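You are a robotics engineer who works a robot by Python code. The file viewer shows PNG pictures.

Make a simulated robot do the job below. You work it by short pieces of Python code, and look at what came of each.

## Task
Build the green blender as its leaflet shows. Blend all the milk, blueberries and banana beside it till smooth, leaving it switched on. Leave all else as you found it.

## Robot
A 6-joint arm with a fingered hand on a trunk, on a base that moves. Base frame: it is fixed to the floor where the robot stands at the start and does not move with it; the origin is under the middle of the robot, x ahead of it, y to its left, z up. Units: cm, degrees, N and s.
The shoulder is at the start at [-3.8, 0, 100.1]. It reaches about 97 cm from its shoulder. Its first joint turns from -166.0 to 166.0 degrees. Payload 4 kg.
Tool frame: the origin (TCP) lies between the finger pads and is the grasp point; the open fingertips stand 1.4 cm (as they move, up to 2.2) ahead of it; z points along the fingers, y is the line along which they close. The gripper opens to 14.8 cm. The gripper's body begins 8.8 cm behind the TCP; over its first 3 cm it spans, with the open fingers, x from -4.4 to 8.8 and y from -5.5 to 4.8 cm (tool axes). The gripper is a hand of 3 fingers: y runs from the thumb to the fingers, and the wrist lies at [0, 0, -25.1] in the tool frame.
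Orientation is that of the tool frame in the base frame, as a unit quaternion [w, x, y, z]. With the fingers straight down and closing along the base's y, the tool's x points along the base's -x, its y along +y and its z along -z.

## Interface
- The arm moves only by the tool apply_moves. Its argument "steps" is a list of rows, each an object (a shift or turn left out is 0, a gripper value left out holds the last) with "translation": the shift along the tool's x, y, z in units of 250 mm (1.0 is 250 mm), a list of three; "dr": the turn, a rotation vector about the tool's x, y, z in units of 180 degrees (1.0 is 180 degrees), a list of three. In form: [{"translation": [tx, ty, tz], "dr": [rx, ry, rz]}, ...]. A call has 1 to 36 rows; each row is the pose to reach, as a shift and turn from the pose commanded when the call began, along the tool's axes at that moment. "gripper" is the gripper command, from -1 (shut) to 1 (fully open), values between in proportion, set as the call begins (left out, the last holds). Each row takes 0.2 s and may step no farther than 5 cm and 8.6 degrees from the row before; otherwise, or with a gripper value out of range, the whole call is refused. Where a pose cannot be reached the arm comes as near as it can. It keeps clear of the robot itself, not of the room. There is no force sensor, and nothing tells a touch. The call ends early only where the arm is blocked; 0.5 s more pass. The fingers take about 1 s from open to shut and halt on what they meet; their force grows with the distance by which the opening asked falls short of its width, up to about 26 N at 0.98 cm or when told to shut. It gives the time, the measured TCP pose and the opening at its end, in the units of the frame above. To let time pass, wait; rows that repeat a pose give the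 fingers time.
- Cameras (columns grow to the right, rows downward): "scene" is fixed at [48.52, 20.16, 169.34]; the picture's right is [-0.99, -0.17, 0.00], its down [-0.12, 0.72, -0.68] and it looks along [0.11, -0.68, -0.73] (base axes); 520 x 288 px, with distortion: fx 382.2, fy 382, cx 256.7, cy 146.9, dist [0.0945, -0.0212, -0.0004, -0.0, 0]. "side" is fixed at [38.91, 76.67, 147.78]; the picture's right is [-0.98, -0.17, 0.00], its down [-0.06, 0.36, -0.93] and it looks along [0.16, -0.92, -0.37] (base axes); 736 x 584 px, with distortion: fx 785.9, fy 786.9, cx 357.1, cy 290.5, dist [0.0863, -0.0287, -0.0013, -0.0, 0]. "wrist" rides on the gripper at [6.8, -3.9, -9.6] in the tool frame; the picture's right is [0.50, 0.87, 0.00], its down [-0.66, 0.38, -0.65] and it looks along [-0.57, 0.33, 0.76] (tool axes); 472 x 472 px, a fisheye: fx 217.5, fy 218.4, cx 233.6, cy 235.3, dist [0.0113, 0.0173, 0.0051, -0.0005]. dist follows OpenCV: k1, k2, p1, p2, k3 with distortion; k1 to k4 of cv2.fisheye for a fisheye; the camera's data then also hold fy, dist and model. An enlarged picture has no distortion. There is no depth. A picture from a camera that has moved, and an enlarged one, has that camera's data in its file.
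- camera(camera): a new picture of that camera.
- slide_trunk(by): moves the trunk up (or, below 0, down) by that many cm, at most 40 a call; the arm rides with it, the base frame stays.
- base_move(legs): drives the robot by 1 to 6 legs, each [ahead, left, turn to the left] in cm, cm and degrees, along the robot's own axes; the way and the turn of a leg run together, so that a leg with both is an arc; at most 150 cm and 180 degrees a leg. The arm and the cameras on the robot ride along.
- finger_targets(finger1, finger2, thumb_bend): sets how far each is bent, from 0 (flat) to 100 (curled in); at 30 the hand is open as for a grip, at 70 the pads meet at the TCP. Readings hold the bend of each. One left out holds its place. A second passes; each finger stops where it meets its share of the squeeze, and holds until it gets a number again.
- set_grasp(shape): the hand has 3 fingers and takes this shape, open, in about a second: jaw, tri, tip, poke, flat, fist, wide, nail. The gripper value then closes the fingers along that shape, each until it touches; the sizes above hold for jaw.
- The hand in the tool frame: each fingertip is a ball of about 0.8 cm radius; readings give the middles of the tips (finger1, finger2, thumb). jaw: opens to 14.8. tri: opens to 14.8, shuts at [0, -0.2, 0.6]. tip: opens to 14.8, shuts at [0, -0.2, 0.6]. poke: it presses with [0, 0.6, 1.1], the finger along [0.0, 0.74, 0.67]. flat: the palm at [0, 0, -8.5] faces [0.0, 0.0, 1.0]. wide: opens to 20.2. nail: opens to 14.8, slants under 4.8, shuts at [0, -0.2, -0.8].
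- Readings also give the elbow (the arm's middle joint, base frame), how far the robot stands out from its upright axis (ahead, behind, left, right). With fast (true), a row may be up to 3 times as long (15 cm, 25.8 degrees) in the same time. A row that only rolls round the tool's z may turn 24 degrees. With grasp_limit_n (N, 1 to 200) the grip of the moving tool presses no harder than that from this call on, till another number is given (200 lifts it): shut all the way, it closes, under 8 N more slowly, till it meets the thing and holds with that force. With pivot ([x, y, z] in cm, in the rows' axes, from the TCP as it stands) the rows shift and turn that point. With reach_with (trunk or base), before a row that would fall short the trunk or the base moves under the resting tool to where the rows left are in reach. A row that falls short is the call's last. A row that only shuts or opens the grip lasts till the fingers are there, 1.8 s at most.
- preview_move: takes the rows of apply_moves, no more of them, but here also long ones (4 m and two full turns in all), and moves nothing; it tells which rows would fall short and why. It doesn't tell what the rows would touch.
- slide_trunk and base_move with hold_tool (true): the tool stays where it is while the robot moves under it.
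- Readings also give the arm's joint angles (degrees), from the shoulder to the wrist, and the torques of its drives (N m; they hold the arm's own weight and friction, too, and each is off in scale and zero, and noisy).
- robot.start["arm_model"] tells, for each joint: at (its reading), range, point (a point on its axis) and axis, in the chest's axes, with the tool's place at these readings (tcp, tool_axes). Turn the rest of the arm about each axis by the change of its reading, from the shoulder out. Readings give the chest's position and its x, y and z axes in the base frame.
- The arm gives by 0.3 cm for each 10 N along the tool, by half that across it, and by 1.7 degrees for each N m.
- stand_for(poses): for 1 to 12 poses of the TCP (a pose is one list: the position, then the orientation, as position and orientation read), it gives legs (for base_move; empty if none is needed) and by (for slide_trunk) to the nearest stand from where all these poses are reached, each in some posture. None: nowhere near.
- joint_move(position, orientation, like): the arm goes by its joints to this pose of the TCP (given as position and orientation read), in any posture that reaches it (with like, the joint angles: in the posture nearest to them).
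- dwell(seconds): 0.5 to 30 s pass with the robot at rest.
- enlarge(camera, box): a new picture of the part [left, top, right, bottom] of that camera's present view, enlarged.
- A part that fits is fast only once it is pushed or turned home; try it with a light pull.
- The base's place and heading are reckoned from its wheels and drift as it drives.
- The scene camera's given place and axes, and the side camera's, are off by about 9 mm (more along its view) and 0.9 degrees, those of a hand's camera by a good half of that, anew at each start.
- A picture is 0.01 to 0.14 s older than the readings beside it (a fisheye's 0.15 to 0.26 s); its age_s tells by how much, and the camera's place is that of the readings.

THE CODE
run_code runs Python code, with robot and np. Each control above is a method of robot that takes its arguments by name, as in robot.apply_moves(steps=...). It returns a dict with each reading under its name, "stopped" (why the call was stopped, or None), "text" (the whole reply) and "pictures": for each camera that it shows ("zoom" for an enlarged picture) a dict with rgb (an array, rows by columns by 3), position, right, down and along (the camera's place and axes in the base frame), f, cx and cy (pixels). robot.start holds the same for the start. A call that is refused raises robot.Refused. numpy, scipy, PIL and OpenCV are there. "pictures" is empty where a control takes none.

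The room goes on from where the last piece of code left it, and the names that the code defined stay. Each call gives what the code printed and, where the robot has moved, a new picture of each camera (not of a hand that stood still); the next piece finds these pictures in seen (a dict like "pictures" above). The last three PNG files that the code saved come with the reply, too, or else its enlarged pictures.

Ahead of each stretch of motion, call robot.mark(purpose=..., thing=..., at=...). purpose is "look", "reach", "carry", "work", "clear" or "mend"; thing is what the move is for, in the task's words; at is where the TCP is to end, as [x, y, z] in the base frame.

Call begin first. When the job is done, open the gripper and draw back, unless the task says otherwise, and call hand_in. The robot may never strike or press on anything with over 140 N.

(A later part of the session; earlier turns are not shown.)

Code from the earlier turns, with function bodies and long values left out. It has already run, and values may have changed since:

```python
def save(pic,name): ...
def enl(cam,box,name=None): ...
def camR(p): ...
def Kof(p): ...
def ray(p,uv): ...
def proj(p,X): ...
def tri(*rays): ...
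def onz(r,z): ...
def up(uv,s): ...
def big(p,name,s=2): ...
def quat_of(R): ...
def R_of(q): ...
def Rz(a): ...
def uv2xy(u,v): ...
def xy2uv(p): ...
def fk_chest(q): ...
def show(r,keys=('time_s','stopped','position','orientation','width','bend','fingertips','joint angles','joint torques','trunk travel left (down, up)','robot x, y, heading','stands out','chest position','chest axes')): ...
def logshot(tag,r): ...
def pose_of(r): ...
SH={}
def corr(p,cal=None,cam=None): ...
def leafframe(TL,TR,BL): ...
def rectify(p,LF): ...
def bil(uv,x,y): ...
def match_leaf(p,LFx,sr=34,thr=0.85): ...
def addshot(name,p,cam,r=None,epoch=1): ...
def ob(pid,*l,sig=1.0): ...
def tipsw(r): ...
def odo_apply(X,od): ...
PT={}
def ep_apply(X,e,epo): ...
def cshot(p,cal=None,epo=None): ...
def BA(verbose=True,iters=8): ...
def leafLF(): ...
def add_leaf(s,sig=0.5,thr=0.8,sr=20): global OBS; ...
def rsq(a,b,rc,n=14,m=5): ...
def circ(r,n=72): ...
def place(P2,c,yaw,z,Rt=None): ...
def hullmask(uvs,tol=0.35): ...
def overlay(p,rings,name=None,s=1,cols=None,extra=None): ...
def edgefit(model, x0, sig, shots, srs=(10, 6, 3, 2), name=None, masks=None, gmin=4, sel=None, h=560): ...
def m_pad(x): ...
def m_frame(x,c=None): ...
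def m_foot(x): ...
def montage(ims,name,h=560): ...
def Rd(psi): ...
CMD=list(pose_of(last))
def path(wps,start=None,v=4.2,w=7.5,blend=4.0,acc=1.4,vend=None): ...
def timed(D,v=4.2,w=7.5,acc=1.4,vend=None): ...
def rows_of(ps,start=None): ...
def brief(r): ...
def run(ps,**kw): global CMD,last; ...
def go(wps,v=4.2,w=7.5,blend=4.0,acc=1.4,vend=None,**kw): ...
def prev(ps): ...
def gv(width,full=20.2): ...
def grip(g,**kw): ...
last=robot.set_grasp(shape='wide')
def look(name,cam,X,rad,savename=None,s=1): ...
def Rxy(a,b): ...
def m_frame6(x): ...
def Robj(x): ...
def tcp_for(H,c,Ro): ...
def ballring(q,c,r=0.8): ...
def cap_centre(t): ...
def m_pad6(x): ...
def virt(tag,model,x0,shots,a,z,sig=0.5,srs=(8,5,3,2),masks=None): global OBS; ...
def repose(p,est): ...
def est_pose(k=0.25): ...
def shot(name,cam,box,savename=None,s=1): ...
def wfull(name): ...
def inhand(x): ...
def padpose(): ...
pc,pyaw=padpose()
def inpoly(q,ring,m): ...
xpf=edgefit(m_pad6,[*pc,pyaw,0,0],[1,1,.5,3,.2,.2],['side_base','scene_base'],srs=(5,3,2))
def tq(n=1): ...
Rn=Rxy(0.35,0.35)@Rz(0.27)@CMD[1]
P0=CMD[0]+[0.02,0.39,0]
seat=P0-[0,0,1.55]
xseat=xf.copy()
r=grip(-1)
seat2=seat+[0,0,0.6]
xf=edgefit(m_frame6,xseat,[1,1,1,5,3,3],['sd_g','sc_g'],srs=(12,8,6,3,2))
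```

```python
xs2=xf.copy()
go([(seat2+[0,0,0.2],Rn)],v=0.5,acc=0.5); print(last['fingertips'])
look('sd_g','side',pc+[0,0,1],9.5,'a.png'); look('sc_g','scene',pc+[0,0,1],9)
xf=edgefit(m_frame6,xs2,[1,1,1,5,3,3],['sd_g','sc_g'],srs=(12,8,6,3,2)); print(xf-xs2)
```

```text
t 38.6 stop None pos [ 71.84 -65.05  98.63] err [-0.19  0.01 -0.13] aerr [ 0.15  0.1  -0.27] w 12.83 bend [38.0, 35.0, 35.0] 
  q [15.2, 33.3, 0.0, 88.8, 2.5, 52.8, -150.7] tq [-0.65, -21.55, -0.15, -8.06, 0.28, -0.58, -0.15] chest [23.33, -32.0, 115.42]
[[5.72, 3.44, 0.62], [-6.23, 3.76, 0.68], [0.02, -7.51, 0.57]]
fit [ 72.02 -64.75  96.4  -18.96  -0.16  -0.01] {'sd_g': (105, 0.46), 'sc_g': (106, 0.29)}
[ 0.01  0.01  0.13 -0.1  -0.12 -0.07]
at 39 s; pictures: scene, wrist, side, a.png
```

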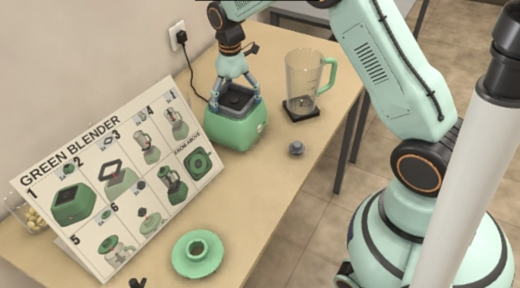

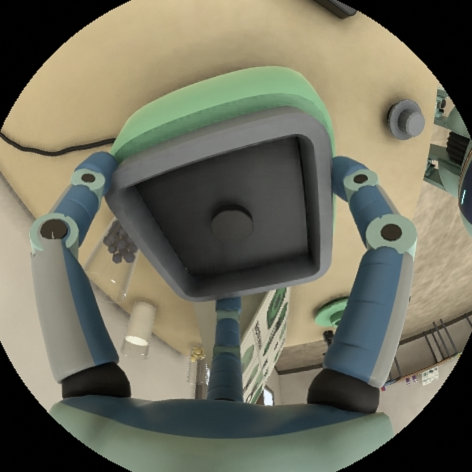

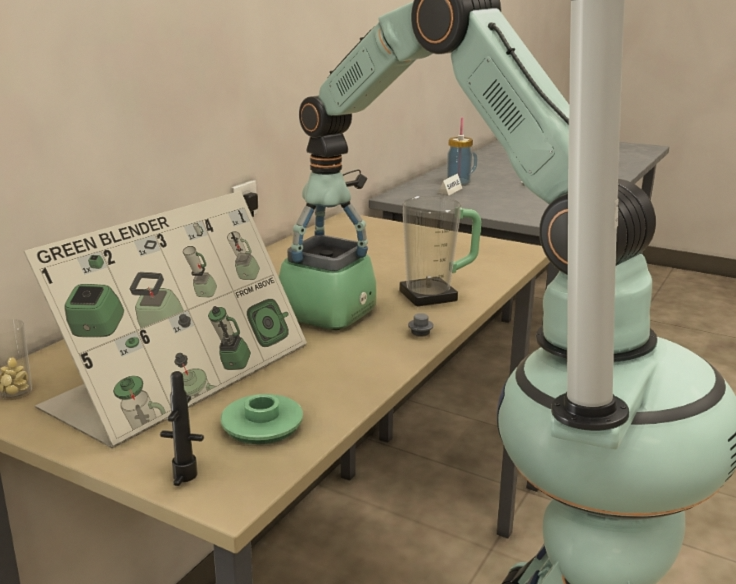

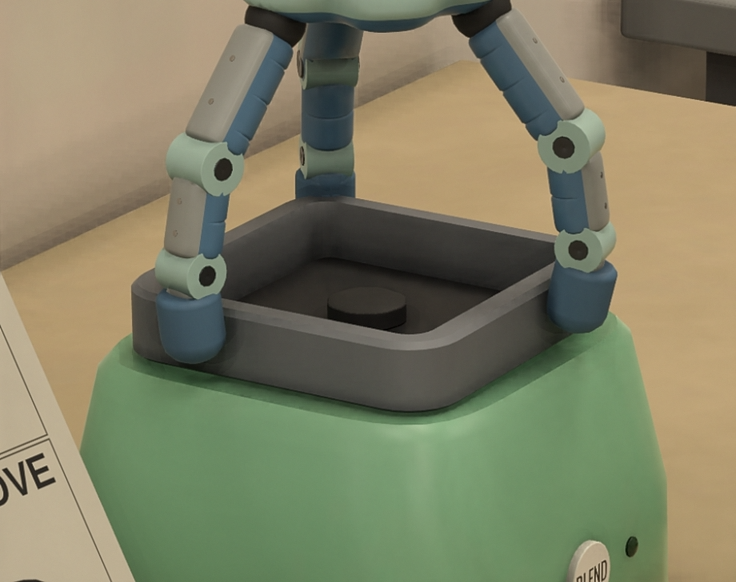

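```python
FT=edgefit(m_foot,[PT['peg'][0],PT['peg'][1],29.8,4.75,0.57,86.8,84.8],[2,2,8,1,.3,1,.3],['side_jugfoot','scene_jugfoot','w1_jug'],srs=(8,6,3,2))
def m_cone(x):  # cx,cy,rtop,ztop,rbot,zbot
    c=np.array([x[0],x[1],0]); return [(place(circ(x[2]),c,0,x[3]),'all'),(place(circ(x[4]),c,0,x[5]),'none')]
shot('sd_jugtop','side',[390,185,490,260]); shot('sc_jugtop','scene',[265,42,355,90])
print(tri(ray(cshot(SH['sd0']),up((865,408),2)),ray(cshot(SH['sc0']),up((913,177),3))))
JR=edgefit(m_cone,[FT[0],FT[1],5.6,105.5,4.4,87],[.3,.3,1,1,.01,.01],['sd_jugtop','sc_jugtop','w1_jug'],srs=(14,8,5,3,2),name='a.png',gmin=2)
print(PT['peg'])
```

```text
fit [ 53.01 -77.4   30.37   4.72   0.5   86.86  84.83] {'side_jugfoot': (57, 0.22), 'scene_jugfoot': (76, 0.39), 'w1_jug': (70, 0.79)}
(array([ 53.04, -77.36, 104.85]), np.float64(0.13705394817108396))
fit [ 53.01 -77.29   5.67 104.98   4.4   87.  ] {'sd_jugtop': (60, 0.26), 'sc_jugtop': (50, 1.0), 'w1_jug': (47, 0.76)}
[ 53.04 -77.43  89.17]
at 39 s; pictures: a.png
```

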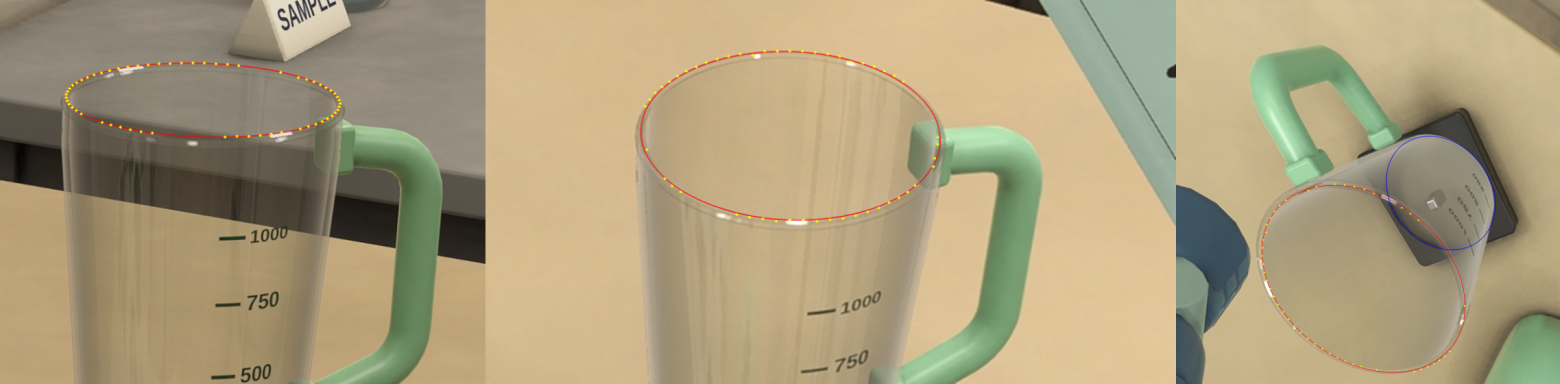

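```python
Rn2=Rz(-0.85)@Rn
go([(seat2+[0,0.05,-0.05],Rn2)],v=0.5,acc=0.5)
JC=np.array([53.02,-77.37,84.83]); JY=30.2; psi=-15
GJ=np.array([JC[0],JC[1],103.6])
robot.mark(purpose='clear',thing='collar of the green blender',at=(CMD[0]+[0,0,8]).tolist())
r=grip(gv(16.4))
robot.mark(purpose='reach',thing='jug of the green blender',at=GJ.tolist())
ps=path([(CMD[0]+[0,0,7],CMD[1]),(np.array([67,-68.5,111.5]),Rd(15)),(GJ+[0,0,8.5],Rd(psi)),(GJ+[0,0,4.5],Rd(psi))],v=4,blend=3.5); prev(ps)
run(ps); print(last['fingertips'])
look('sd_g','side',pc+[0,0,1],9.5); look('sc_g','scene',pc+[0,0,1],9)
COL=edgefit(m_frame6,xseat,[1,1,1,5,3,3],['sd_g','sc_g'],srs=(12,8,6,3,2),name='a.png'); print(COL-xpf)
wfull('w9'); look('w9_foot','wrist',JC+[0,0,2],8)
overlay(SH['w9'],[r_ for r_,k in m_cone([JC[0],JC[1],5.85,104.8,4.4,87])]+[m_foot(FT)[0][0]],'b.png',s=2);
```

```text
t 39.3 stop None pos [ 71.81 -65.08  98.63] err [-0.22 -0.07  0.12] aerr [ 0.01  0.19 -0.12] w 12.83 bend [38.0, 35.0, 35.0] 
  q [15.2, 33.4, 0.0, 88.8, 2.5, 52.7, -150.1] tq [0.59, -19.98, 0.11, -6.83, 0.15, -0.24, -0.12] chest [23.34, -32.0, 115.43]
t 40.9 stop None pos [ 71.98 -65.07  98.58] err [-0.05 -0.06  0.07] aerr [ 0.04  0.07 -0.12] w 16.42 bend [23.0, 24.0, 18.0] 
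  q [15.2, 33.4, 0.0, 88.9, 2.5, 52.5, -150.2] tq [0.66, -19.82, 0.05, -6.86, 0.01, -0.01, -0.06] chest [23.37, -32.0, 115.43]
every row is in reach
fingertips at the last pose, as now bent (base frame): [[46.6, -70.9, 108.1], [61.5, -75.0, 108.1], [50.6, -86.0, 108.1]]
t 43.7 stop None pos [ 52.98 -77.06 108.14] err [-0.04  0.31  0.04] aerr [0.03 0.23 0.07] w 16.43 bend [23.0, 24.0, 18.0] 
  q [39.8, 21.6, 0.0, 93.7, 4.1, 60.5, -137.0] tq [0.63, -17.4, -0.05, -7.35, -0.09, -0.08, -0.07] chest [23.37, -32.01, 115.43]
[[7.81, 4.52, 0.1], [-7.69, 4.47, 0.11], [-0.01, -9.02, 0.08]]
fit [ 72.05 -64.74  96.27 -19.35  -0.03   0.06] {'sd_g': (149, 0.49), 'sc_g': (152, 0.23)}
[ 0.05 -0.04 -0.58  0.48  0.07 -0.11]
at 44 s; pictures: scene, wrist, side, a.png, b.png
```

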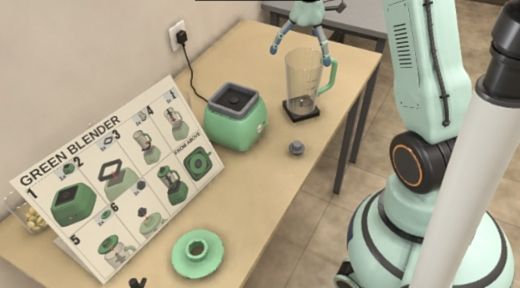

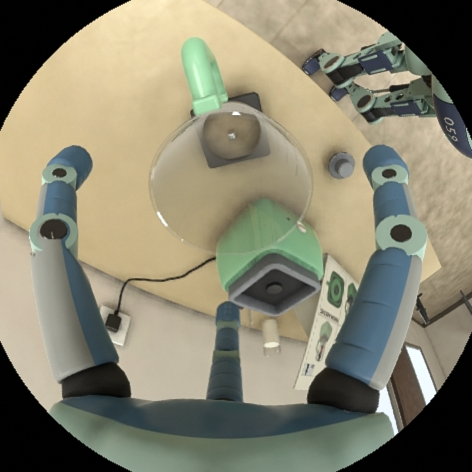

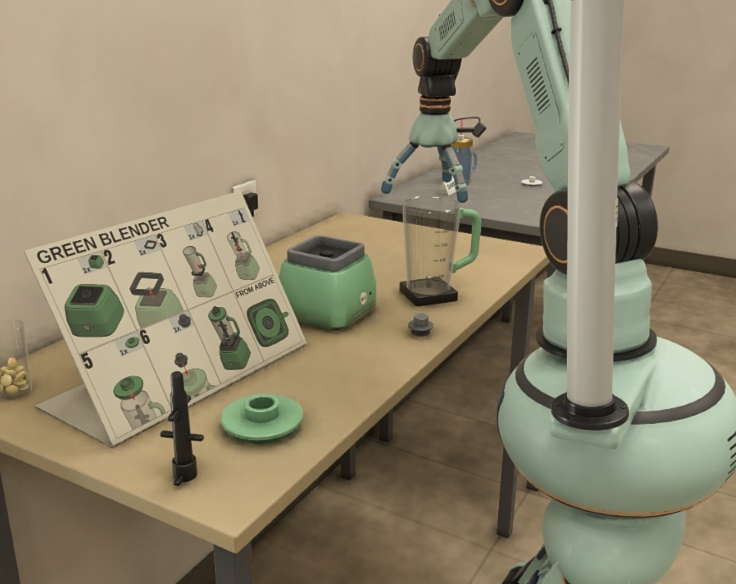

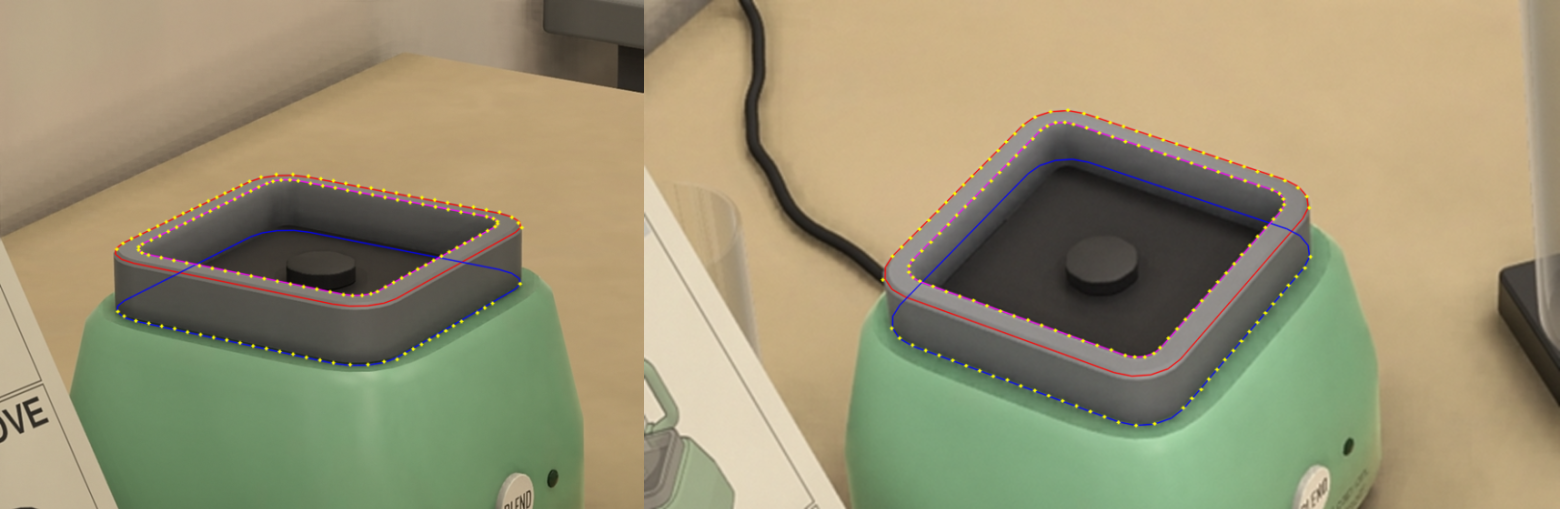

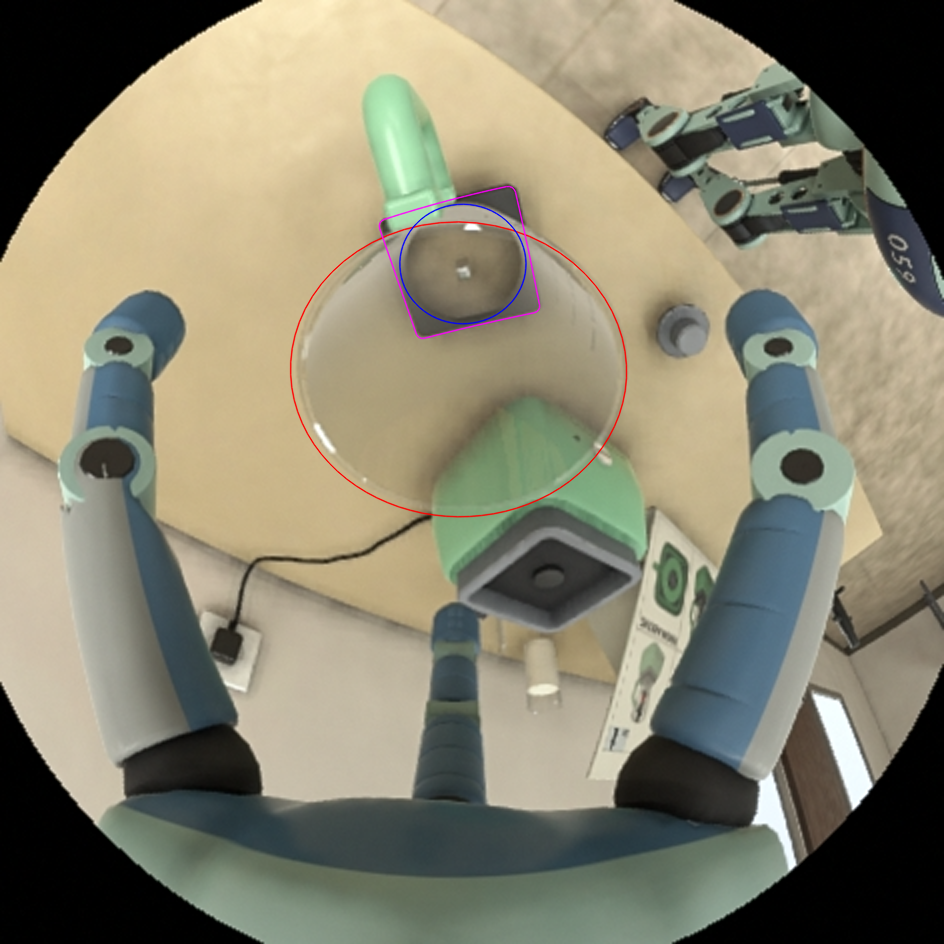

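```python
shot('w9_milk','wrist',[250,310,295,365]); shot('w9_cap','wrist',[315,140,370,190])
GJ=GJ+[0,0.08,0]
go([(GJ,Rd(psi))],v=2.2,acc=1)
r=grip(-1); print(r['fingertips'])
robot.mark(purpose='carry',thing='jug of the green blender',at=[72.05,-64.74,115.6])
go([(GJ+[0,0,3],Rd(psi))],v=1.5,acc=.7); print(last['fingertips'])
look('sd_g','side',JC+[0,0,4.5],7.5); look('sc_g','scene',JC+[0,0,4.5],7.5); look('sd_t','side',CMD[0],10,'a.png')
JD=dict(a=4.73,rc=0.52,h=2.03)
def m_foot6(x):
    c=np.array(x[:3]); Rt=Rxy(x[4],x[5]); P=rsq(JD['a'],JD['a'],JD['rc'])
    return [(place(P,c,x[3],JD['h'],Rt),'hull'),(place(P,c,x[3],0,Rt),'hull')]
J6=edgefit(m_foot6,[JC[0],JC[1],JC[2]+3,JY,0,0],[1,1,1,5,2,2],['sd_g','sc_g'],srs=(14,10,6,3,2),name='b.png')
```

```text
t 44.9 stop None pos [ 52.98 -77.09 103.72] err [-0.04  0.2   0.12] aerr [0.03 0.23 0.18] w 16.43 bend [23.0, 24.0, 18.0] 
  q [39.4, 24.8, 0.0, 96.6, 4.4, 54.4, -137.2] tq [1.15, -18.09, -0.16, -6.92, -0.01, -0.06, -0.03] chest [23.37, -32.01, 115.43]
t 48.0 stop None pos [ 53.   -77.09 103.76] err [-0.02  0.2   0.16] aerr [0.03 0.23 0.18] w 11.04 bend [40.0, 42.0, 40.0] 
  q [39.4, 24.7, 0.0, 96.6, 4.4, 54.3, -137.2] tq [1.12, -17.86, -0.09, -6.96, -0.13, 0.0, 0.01] chest [23.38, -31.99, 115.43]
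[[5.53, 3.06, 0.61], [-5.15, 3.03, 0.56], [0.02, -5.93, 0.61]]
t 49.4 stop None pos [ 53.12 -77.32 106.83] err [ 0.1  -0.03  0.23] aerr [0.   0.   0.18] w 10.65 bend [40.0, 42.0, 43.0] 
  q [39.8, 22.6, 0.0, 94.5, 4.4, 58.5, -137.3] tq [0.98, -19.14, -0.06, -8.97, -0.1, 0.06, -0.06] chest [23.38, -32.03, 115.43]
[[5.67, 3.19, 0.57], [-5.15, 3.03, 0.56], [0.01, -5.75, 0.55]]
fit [ 53.13 -77.54  87.87  29.85   0.21  -0.43] {'sd_g': (73, 0.49), 'sc_g': (77, 0.29)}
at 49 s; pictures: scene, wrist, side, a.png, b.png
```

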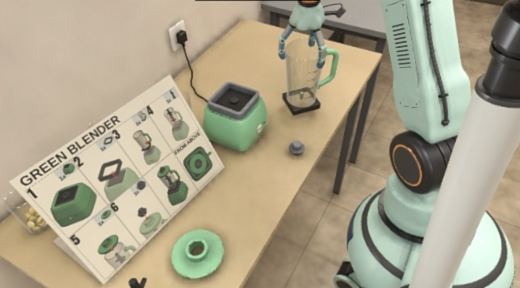

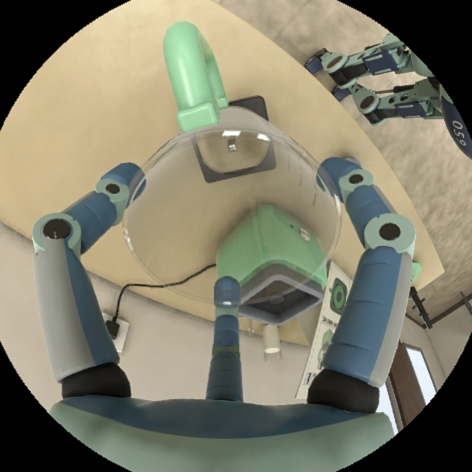

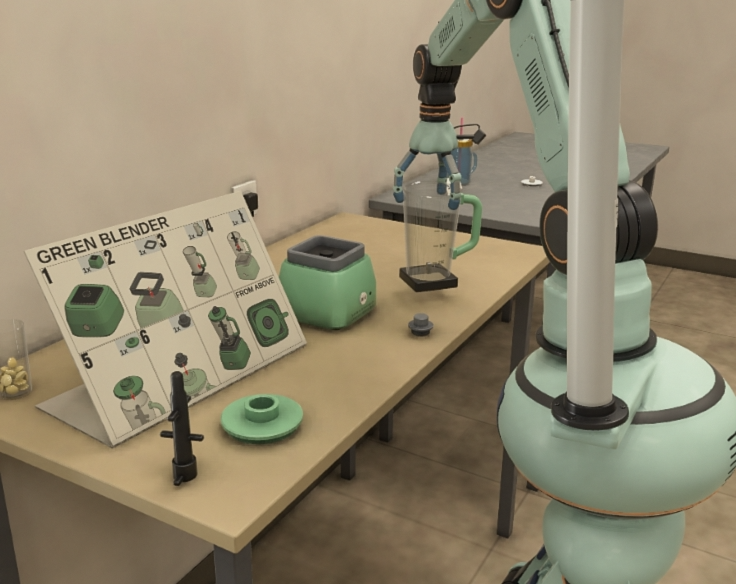

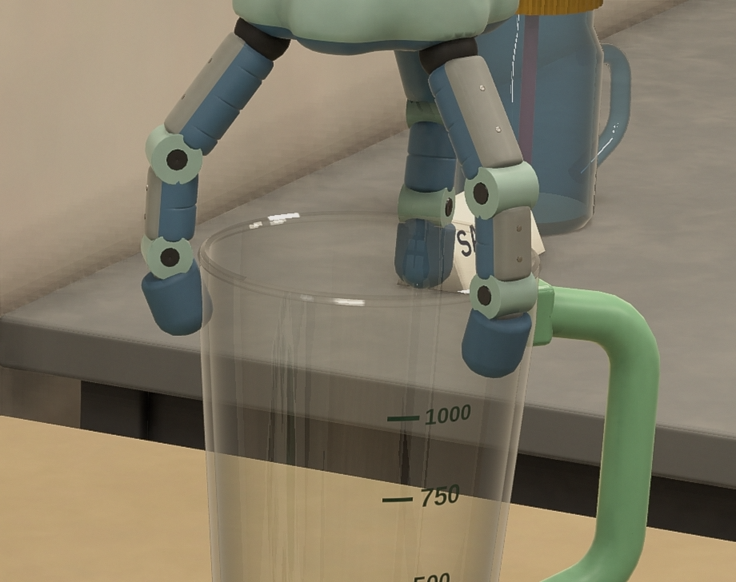

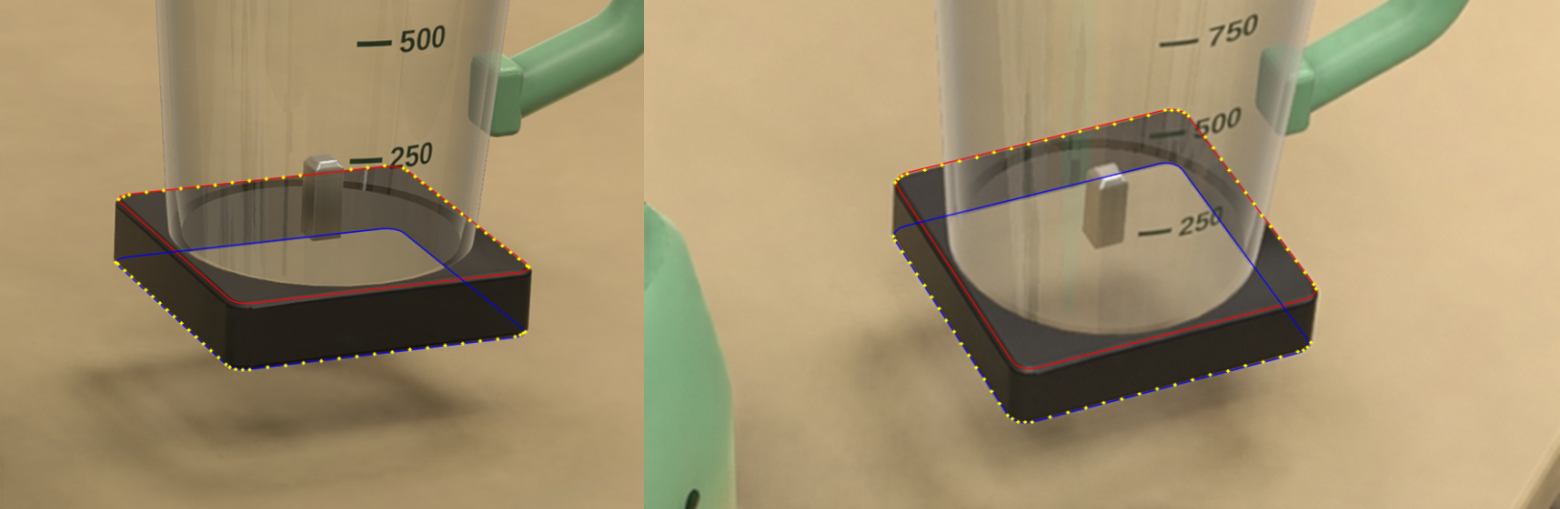

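```python
HJ=inhand(J6); print(HJ)
tc=np.array([72.03,-64.72,0]); p1,R1=tcp_for(HJ,tc+[0,0,99.4],Rz(70.4)); print(p1)
ps=path([(np.array([CMD[0][0]+0.5,CMD[0][1]+0.3,p1[2]+1.6]),Rd(-8)),(p1+[0,0,1.6],R1),(p1,R1)],v=3.0,blend=4,acc=0.9); prev(ps)
run(ps); print(last['fingertips'])
look('sd_g','side',tc+[0,0,99.5],8.5,'a.png'); look('sc_g','scene',tc+[0,0,99.5],8.5); wfull('w10'); look('w10_f','wrist',tc+[0,0,99],9,'c.png',2)
J6=edgefit(m_foot6,[tc[0],tc[1],99.4,70.4,0,0],[1,1,1,5,2,2],['sd_g','sc_g'],srs=(12,8,6,3,2),name='b.png'); print(J6-COL)
```

```text
(array([-0.15, -0.22, 18.79]), array([[-0.71,  0.7 ,  0.01],
       [ 0.7 ,  0.71, -0.01],
       [-0.01,  0.  , -1.  ]]))
[ 71.86 -64.45 118.19]
every row is in reach
fingertips at the last pose, as now bent (base frame): [[65.4, -63.9, 117.7], [75.2, -59.5, 117.6], [74.3, -69.6, 117.7]]
t 53.0 stop None pos [ 71.8  -64.35 118.4 ] err [-0.06  0.1   0.21] aerr [-0.2   0.02 -0.06] w 10.6 bend [40.0, 42.0, 43.0] 
  q [14.7, 22.1, 0.0, 73.6, 0.9, 78.6, -150.7] tq [0.25, -20.76, -0.09, -9.58, -0.17, -0.09, -0.02] chest [23.27, -31.92, 115.49]
[[5.67, 3.19, 0.57], [-5.15, 3.03, 0.56], [0.01, -5.75, 0.55]]
fit [ 71.61 -64.63  99.48  70.29  -0.24   0.15] {'sd_g': (70, 0.3), 'sc_g': (73, 0.24)}
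[-0.44  0.11  3.21 89.64 -0.21  0.09]
at 53 s; pictures: scene, wrist, side, a.png, c.png, b.png
```

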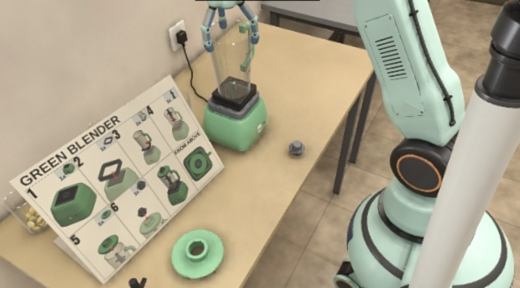

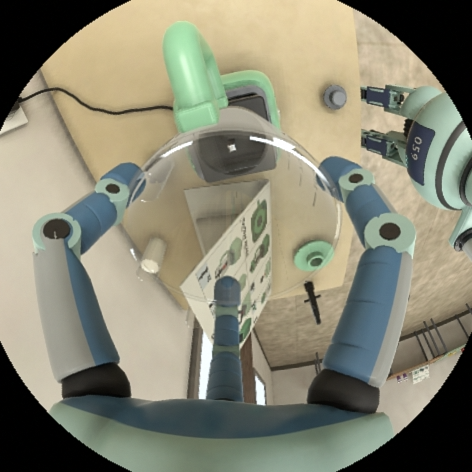

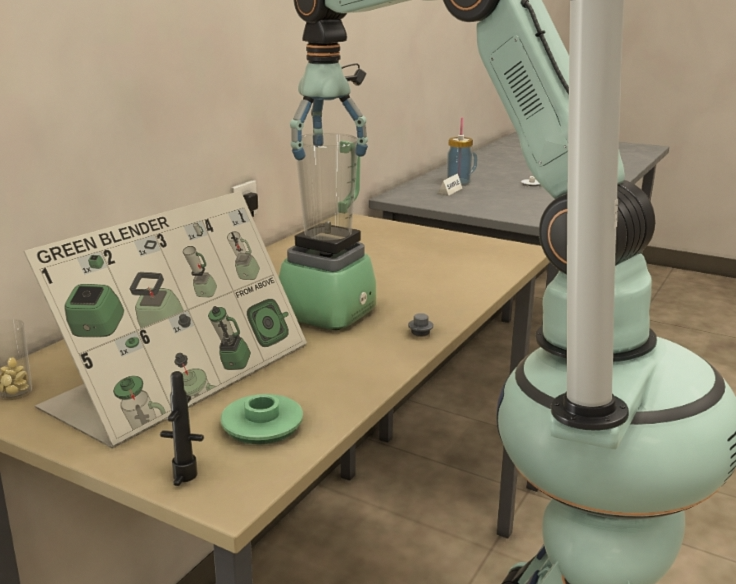

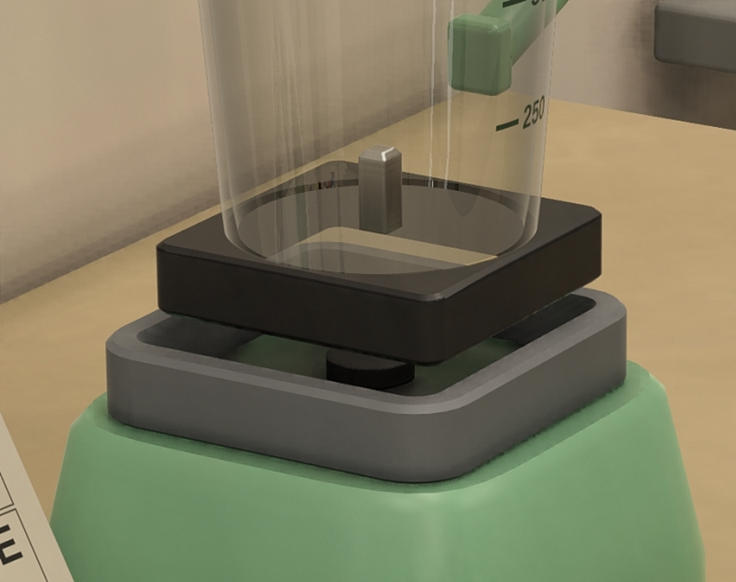

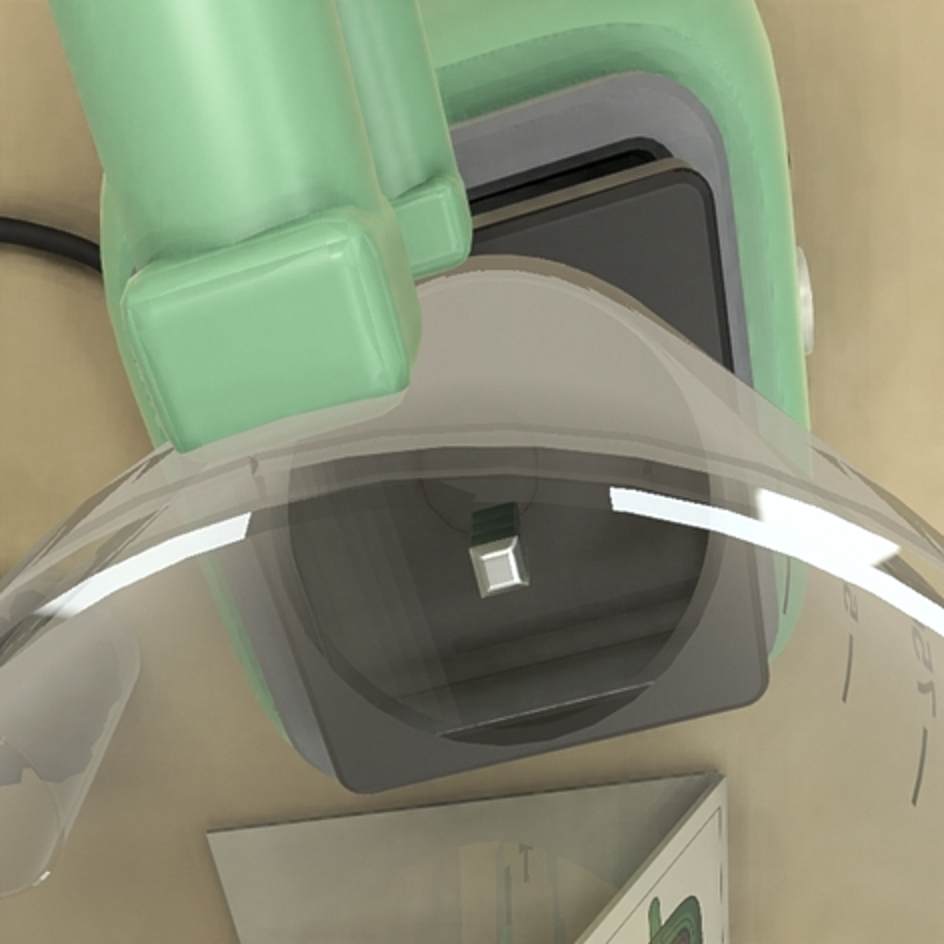

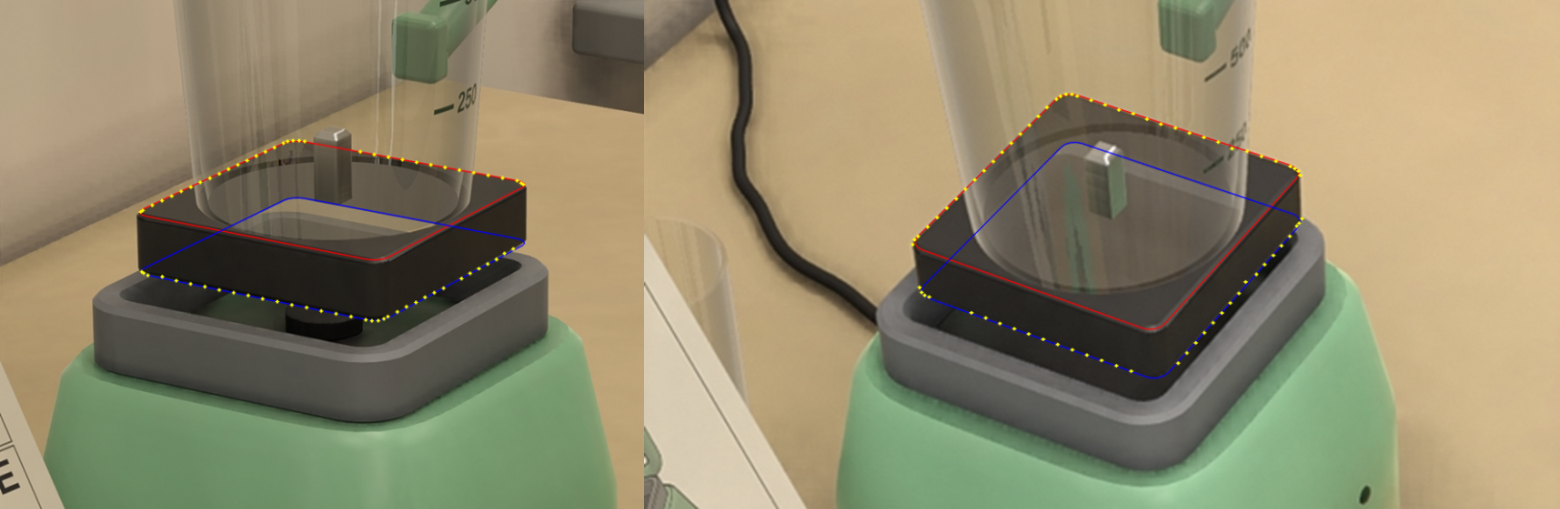

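```python
shot('w10_sp','wrist',[285,270,345,330]); shot('w10_lid','wrist',[285,228,342,285]); shot('w10_milk','wrist',[122,228,182,288]); shot('w10_cap','wrist',[305,70,362,127]); shot('w10_leaf','wrist',[175,165,285,370])
P0=CMD[0]+[0.42,-0.09,0]; Rn=Rxy(0.15,-0.1)@Rz(0.1)@CMD[1]
P0=P0-( (Rn@CMD[1].T-np.eye(3))@np.array([0,0,-18.8]))
seatJ=P0-[0,0,99.48-96.9]
robot.mark(purpose='work',thing='jug of the green blender',at=seatJ.tolist())
go([(P0-[0,0,0.25],Rn),(seatJ-[0,0,0.75],Rn)],v=0.6,acc=0.5,blend=0.3); print(last['fingertips'])
look('sd_g','side',tc+[0,0,99.5],8.5,'a.png'); look('sc_g','scene',tc+[0,0,99.5],8.5)
def m_foottop(x): return [(m_foot6(x)[0][0],'all')]
J6=edgefit(m_foottop,[tc[0],tc[1],96.9,70.4,0,0],[1,1,1,5,1,1],['sd_g','sc_g'],srs=(5,4,3,2),name='b.png'); print(J6-COL)
```

```text
t 54.5 stop None pos [ 72.29 -64.69 115.79] err [ 0.04 -0.11  0.93] aerr [-0.18 -0.08 -0.15] w 10.56 bend [40.0, 42.0, 43.0] 
  q [14.6, 23.5, 0.0, 75.9, 1.0, 74.8, -150.7] tq [0.27, -9.64, 0.07, -2.0, -0.23, 0.13, 0.01] chest [23.3, -31.85, 115.55]
[[5.61, 3.07, 0.6], [-5.15, 3.03, 0.56], [0.01, -5.75, 0.55]]
fit [ 72.04 -64.66  96.91  70.32  -0.55  -0.18] {'sd_g': (60, 0.34), 'sc_g': (72, 0.26)}
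[-0.01  0.08  0.64 89.68 -0.53 -0.24]
at 55 s; pictures: scene, wrist, side, a.png, b.png
```

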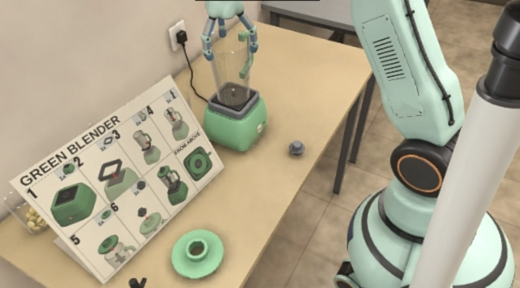

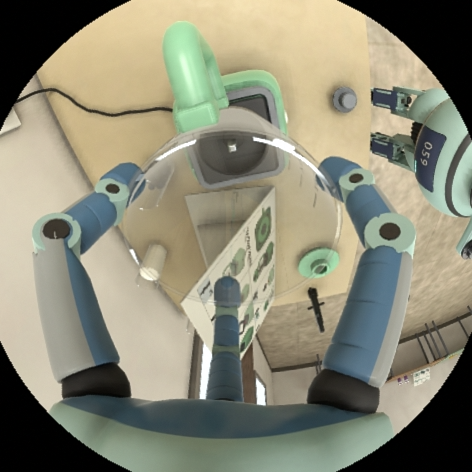

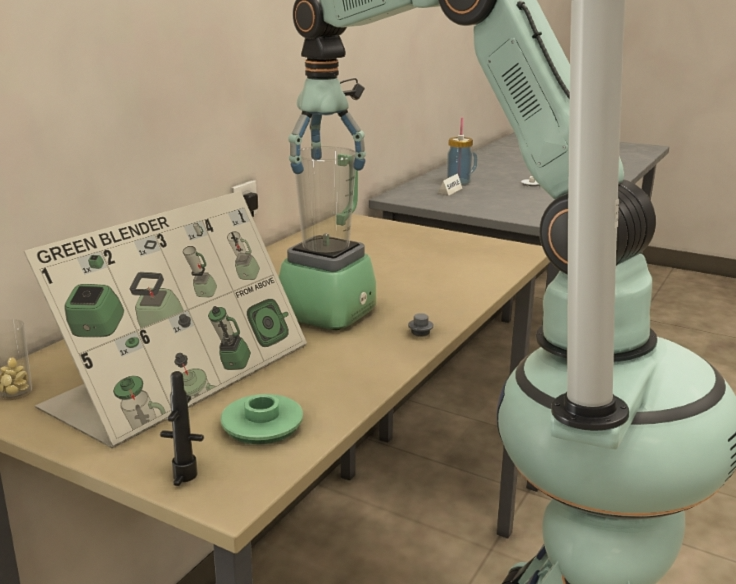

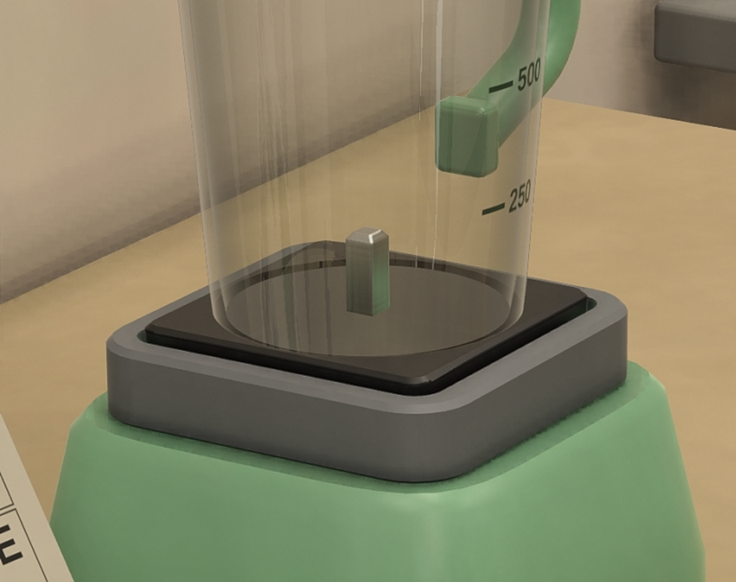

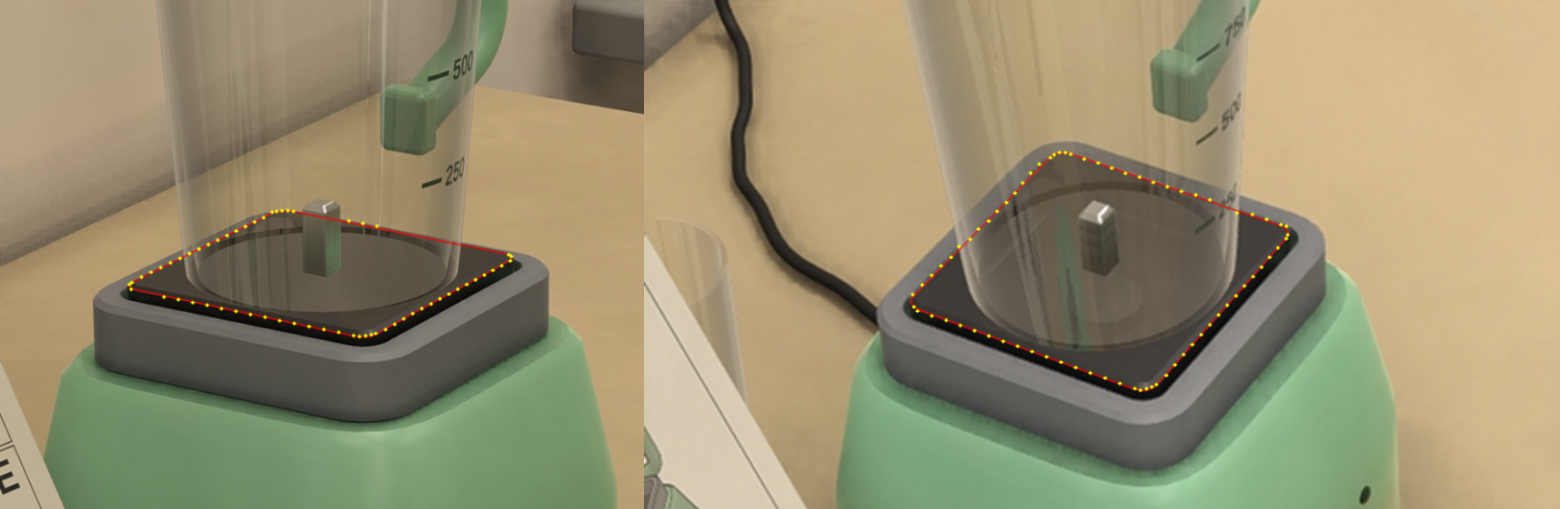

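```python
Jseat=J6.copy()
go([(seatJ+[0,0,0.4],Rn)],v=0.5,acc=0.5)
look('sd_g','side',tc+[0,0,99.5],8.5,'a.png'); look('sc_g','scene',tc+[0,0,99.5],8.5)
J6=edgefit(m_foottop,Jseat+[0,0,0.1,0,0,0],[1,1,1,5,1,1],['sd_g','sc_g'],srs=(5,4,3,2)); print(J6-Jseat)
```

```text
t 55.6 stop None pos [ 72.37 -64.34 116.03] err [0.12 0.24 0.02] aerr [-0.12  0.17 -0.29] w 10.56 bend [40.0, 42.0, 43.0] 
  q [14.6, 23.3, 0.0, 75.5, 1.0, 75.6, -150.6] tq [0.23, -21.16, -0.19, -9.35, -0.18, -0.09, -0.02] chest [23.29, -31.97, 115.41]
fit [ 72.07 -64.64  97.16  70.12  -0.72  -0.15] {'sd_g': (69, 0.44), 'sc_g': (71, 0.22)}
[ 0.02  0.02  0.25 -0.2  -0.17  0.03]
at 56 s; pictures: scene, wrist, side, a.png
```

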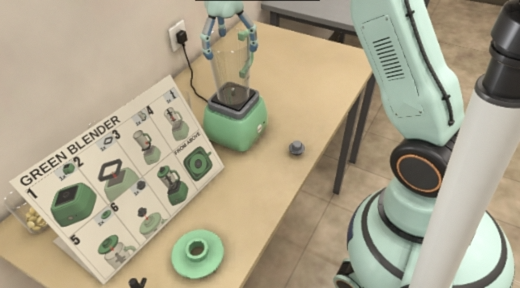

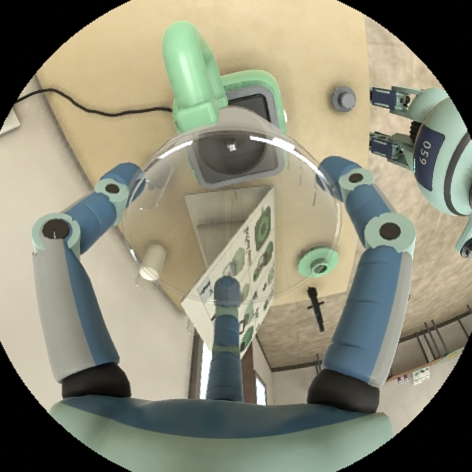

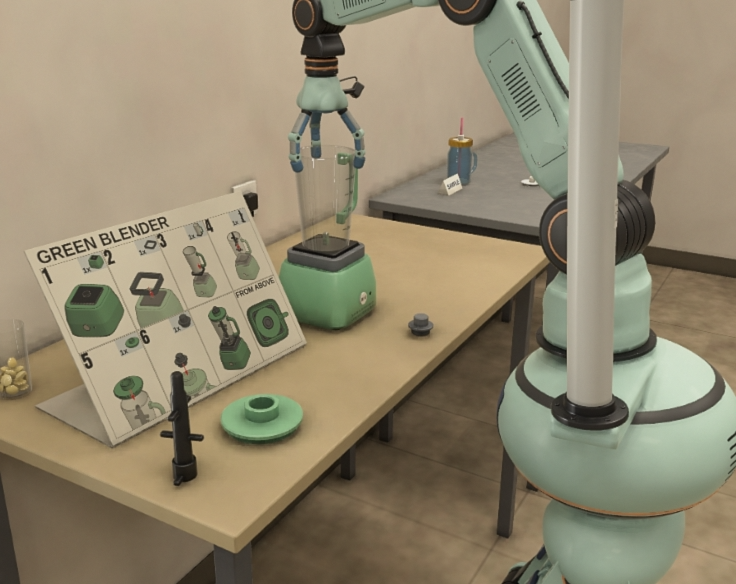

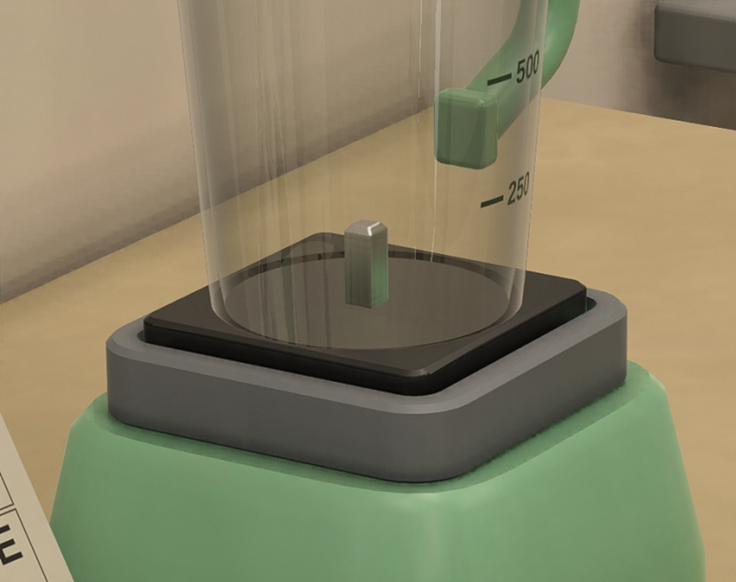

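```python
shot('t1','side',[205,295,255,375],'a.png')
shot('sd_sp','side',[120,362,250,495],'b.png'); shot('sc_sp','scene',[100,255,175,288]); 
montage([SH['w10_sp']['rgb'],SH['sc_sp']['rgb']],'c.png',h=560)
```

```text
at 56 s; pictures: a.png, b.png, c.png
```

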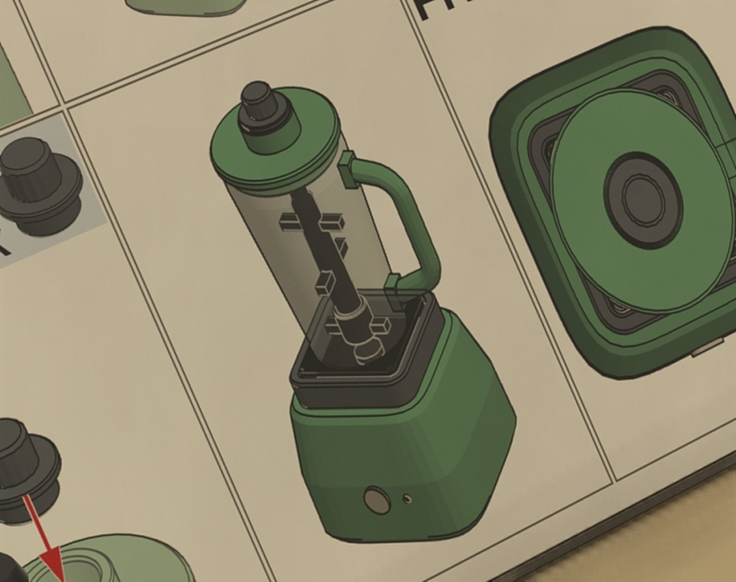

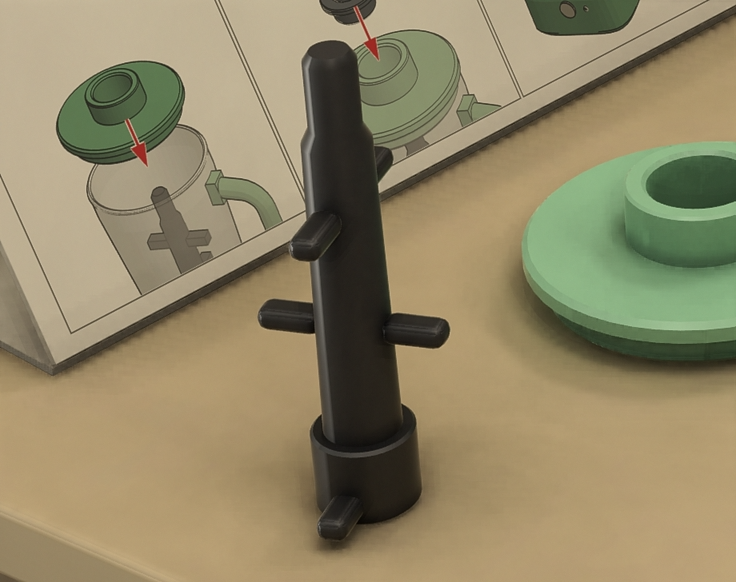

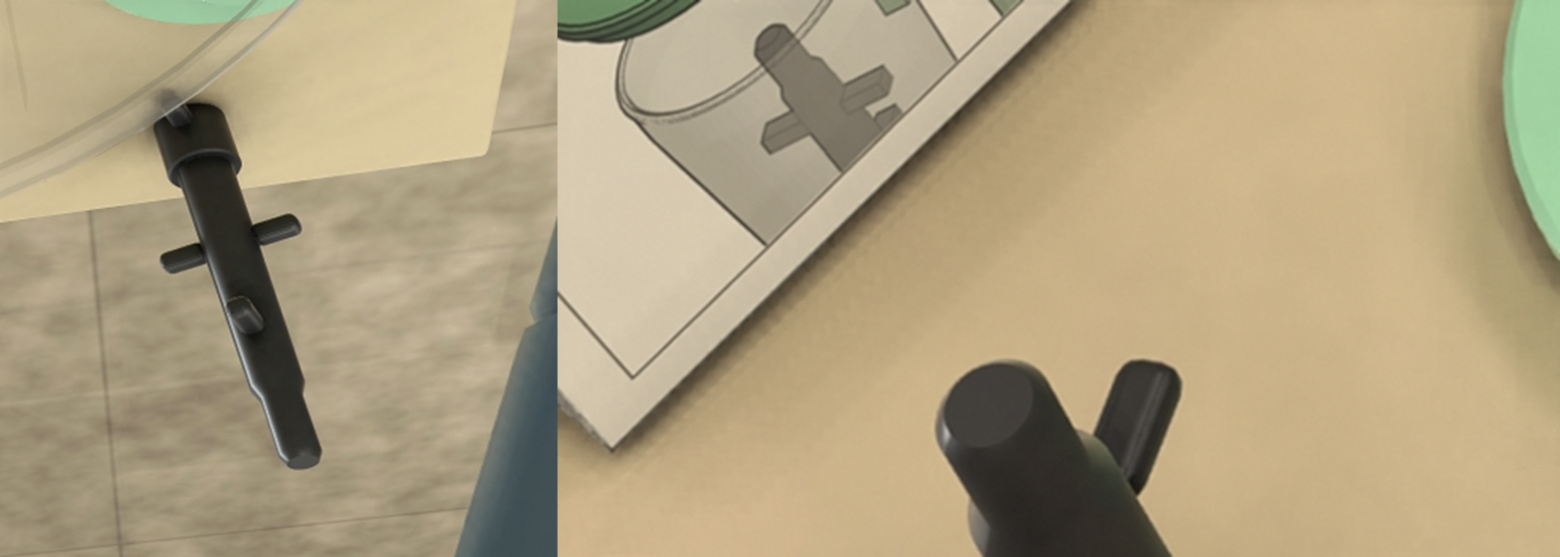

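```python
go([(seatJ+[0,0,0.0],Rxy(0.3,0.05)@Rn)],v=0.5,acc=0.5)
robot.mark(purpose='clear',thing='jug of the green blender',at=(CMD[0]+[0,0,6]).tolist())
r=grip(gv(14.8))
T=lambda *l: tri(*[ray(cshot(SH[s]),uv) for s,uv in l])
sc=557/472
print('top',T(('sd_sp',(328,48)),('sc_sp',(226.5,208.9)),('w10_sp',(304/sc,461/sc))))
print('midblade R',T(('sd_sp',(446,333)),('w10_sp',(299/sc,223/sc))))
print('midblade L',T(('sd_sp',(262,315)),('w10_sp',(163/sc,264/sc))))
print('collar',T(('sd_sp',(364,429)),('w10_sp',(205/sc,166/sc))))
print('topblade far',T(('sd_sp',(384,155)),('sc_sp',((1153-557)/1.934,378/1.934))))
print('topblade near',onz(ray(cshot(SH['sd_sp']),(303,252)),95.5))
look('sd_g','side',tc+[0,0,99.5],8.5,'a.png'); look('sc_g','scene',tc+[0,0,99.5],8.5)
J6=edgefit(m_foottop,Jseat,[1,1,1,5,1,1],['sd_g','sc_g'],srs=(5,4,3,2)); print(J6)
```

```text
t 56.1 stop None pos [ 72.28 -64.56 115.9 ] err [0.03 0.02 0.29] aerr [-0.42  0.12 -0.04] w 10.56 bend [40.0, 42.0, 43.0] 
  q [14.6, 23.5, 0.0, 75.7, 1.1, 75.2, -150.7] tq [0.59, -19.44, -0.07, -9.03, 0.13, 0.07, -0.06] chest [23.3, -31.98, 115.42]
t 57.5 stop None pos [ 72.31 -64.58 115.78] err [0.06 0.   0.17] aerr [-0.37 -0.1  -0.04] w 14.81 bend [30.0, 30.0, 30.0] 
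  q [14.6, 23.6, 0.0, 75.7, 1.1, 75.2, -150.7] tq [0.54, -18.43, 0.05, -7.98, 0.0, -0.03, -0.04] chest [23.28, -31.96, 115.42]
top (array([ 78.39,  -7.28, 100.09]), np.float64(0.20395134406909898))
midblade R (array([75.43, -7.35, 90.79]), np.float64(0.11970481240858127))
midblade L (array([81.34, -7.32, 90.69]), np.float64(0.12046067774476722))
collar (array([78.35, -7.41, 86.93]), np.float64(0.15214710258742117))
topblade far (array([78.3 , -9.92, 95.22]), np.float64(0.076978653105812))
topblade near [78.15 -3.71 95.5 ]
fit [ 72.1  -64.65  96.91  70.22  -0.56  -0.17] {'sd_g': (61, 0.35), 'sc_g': (71, 0.22)}
[ 72.1  -64.65  96.91  70.22  -0.56  -0.17]
at 58 s; pictures: scene, wrist, side, a.png
```

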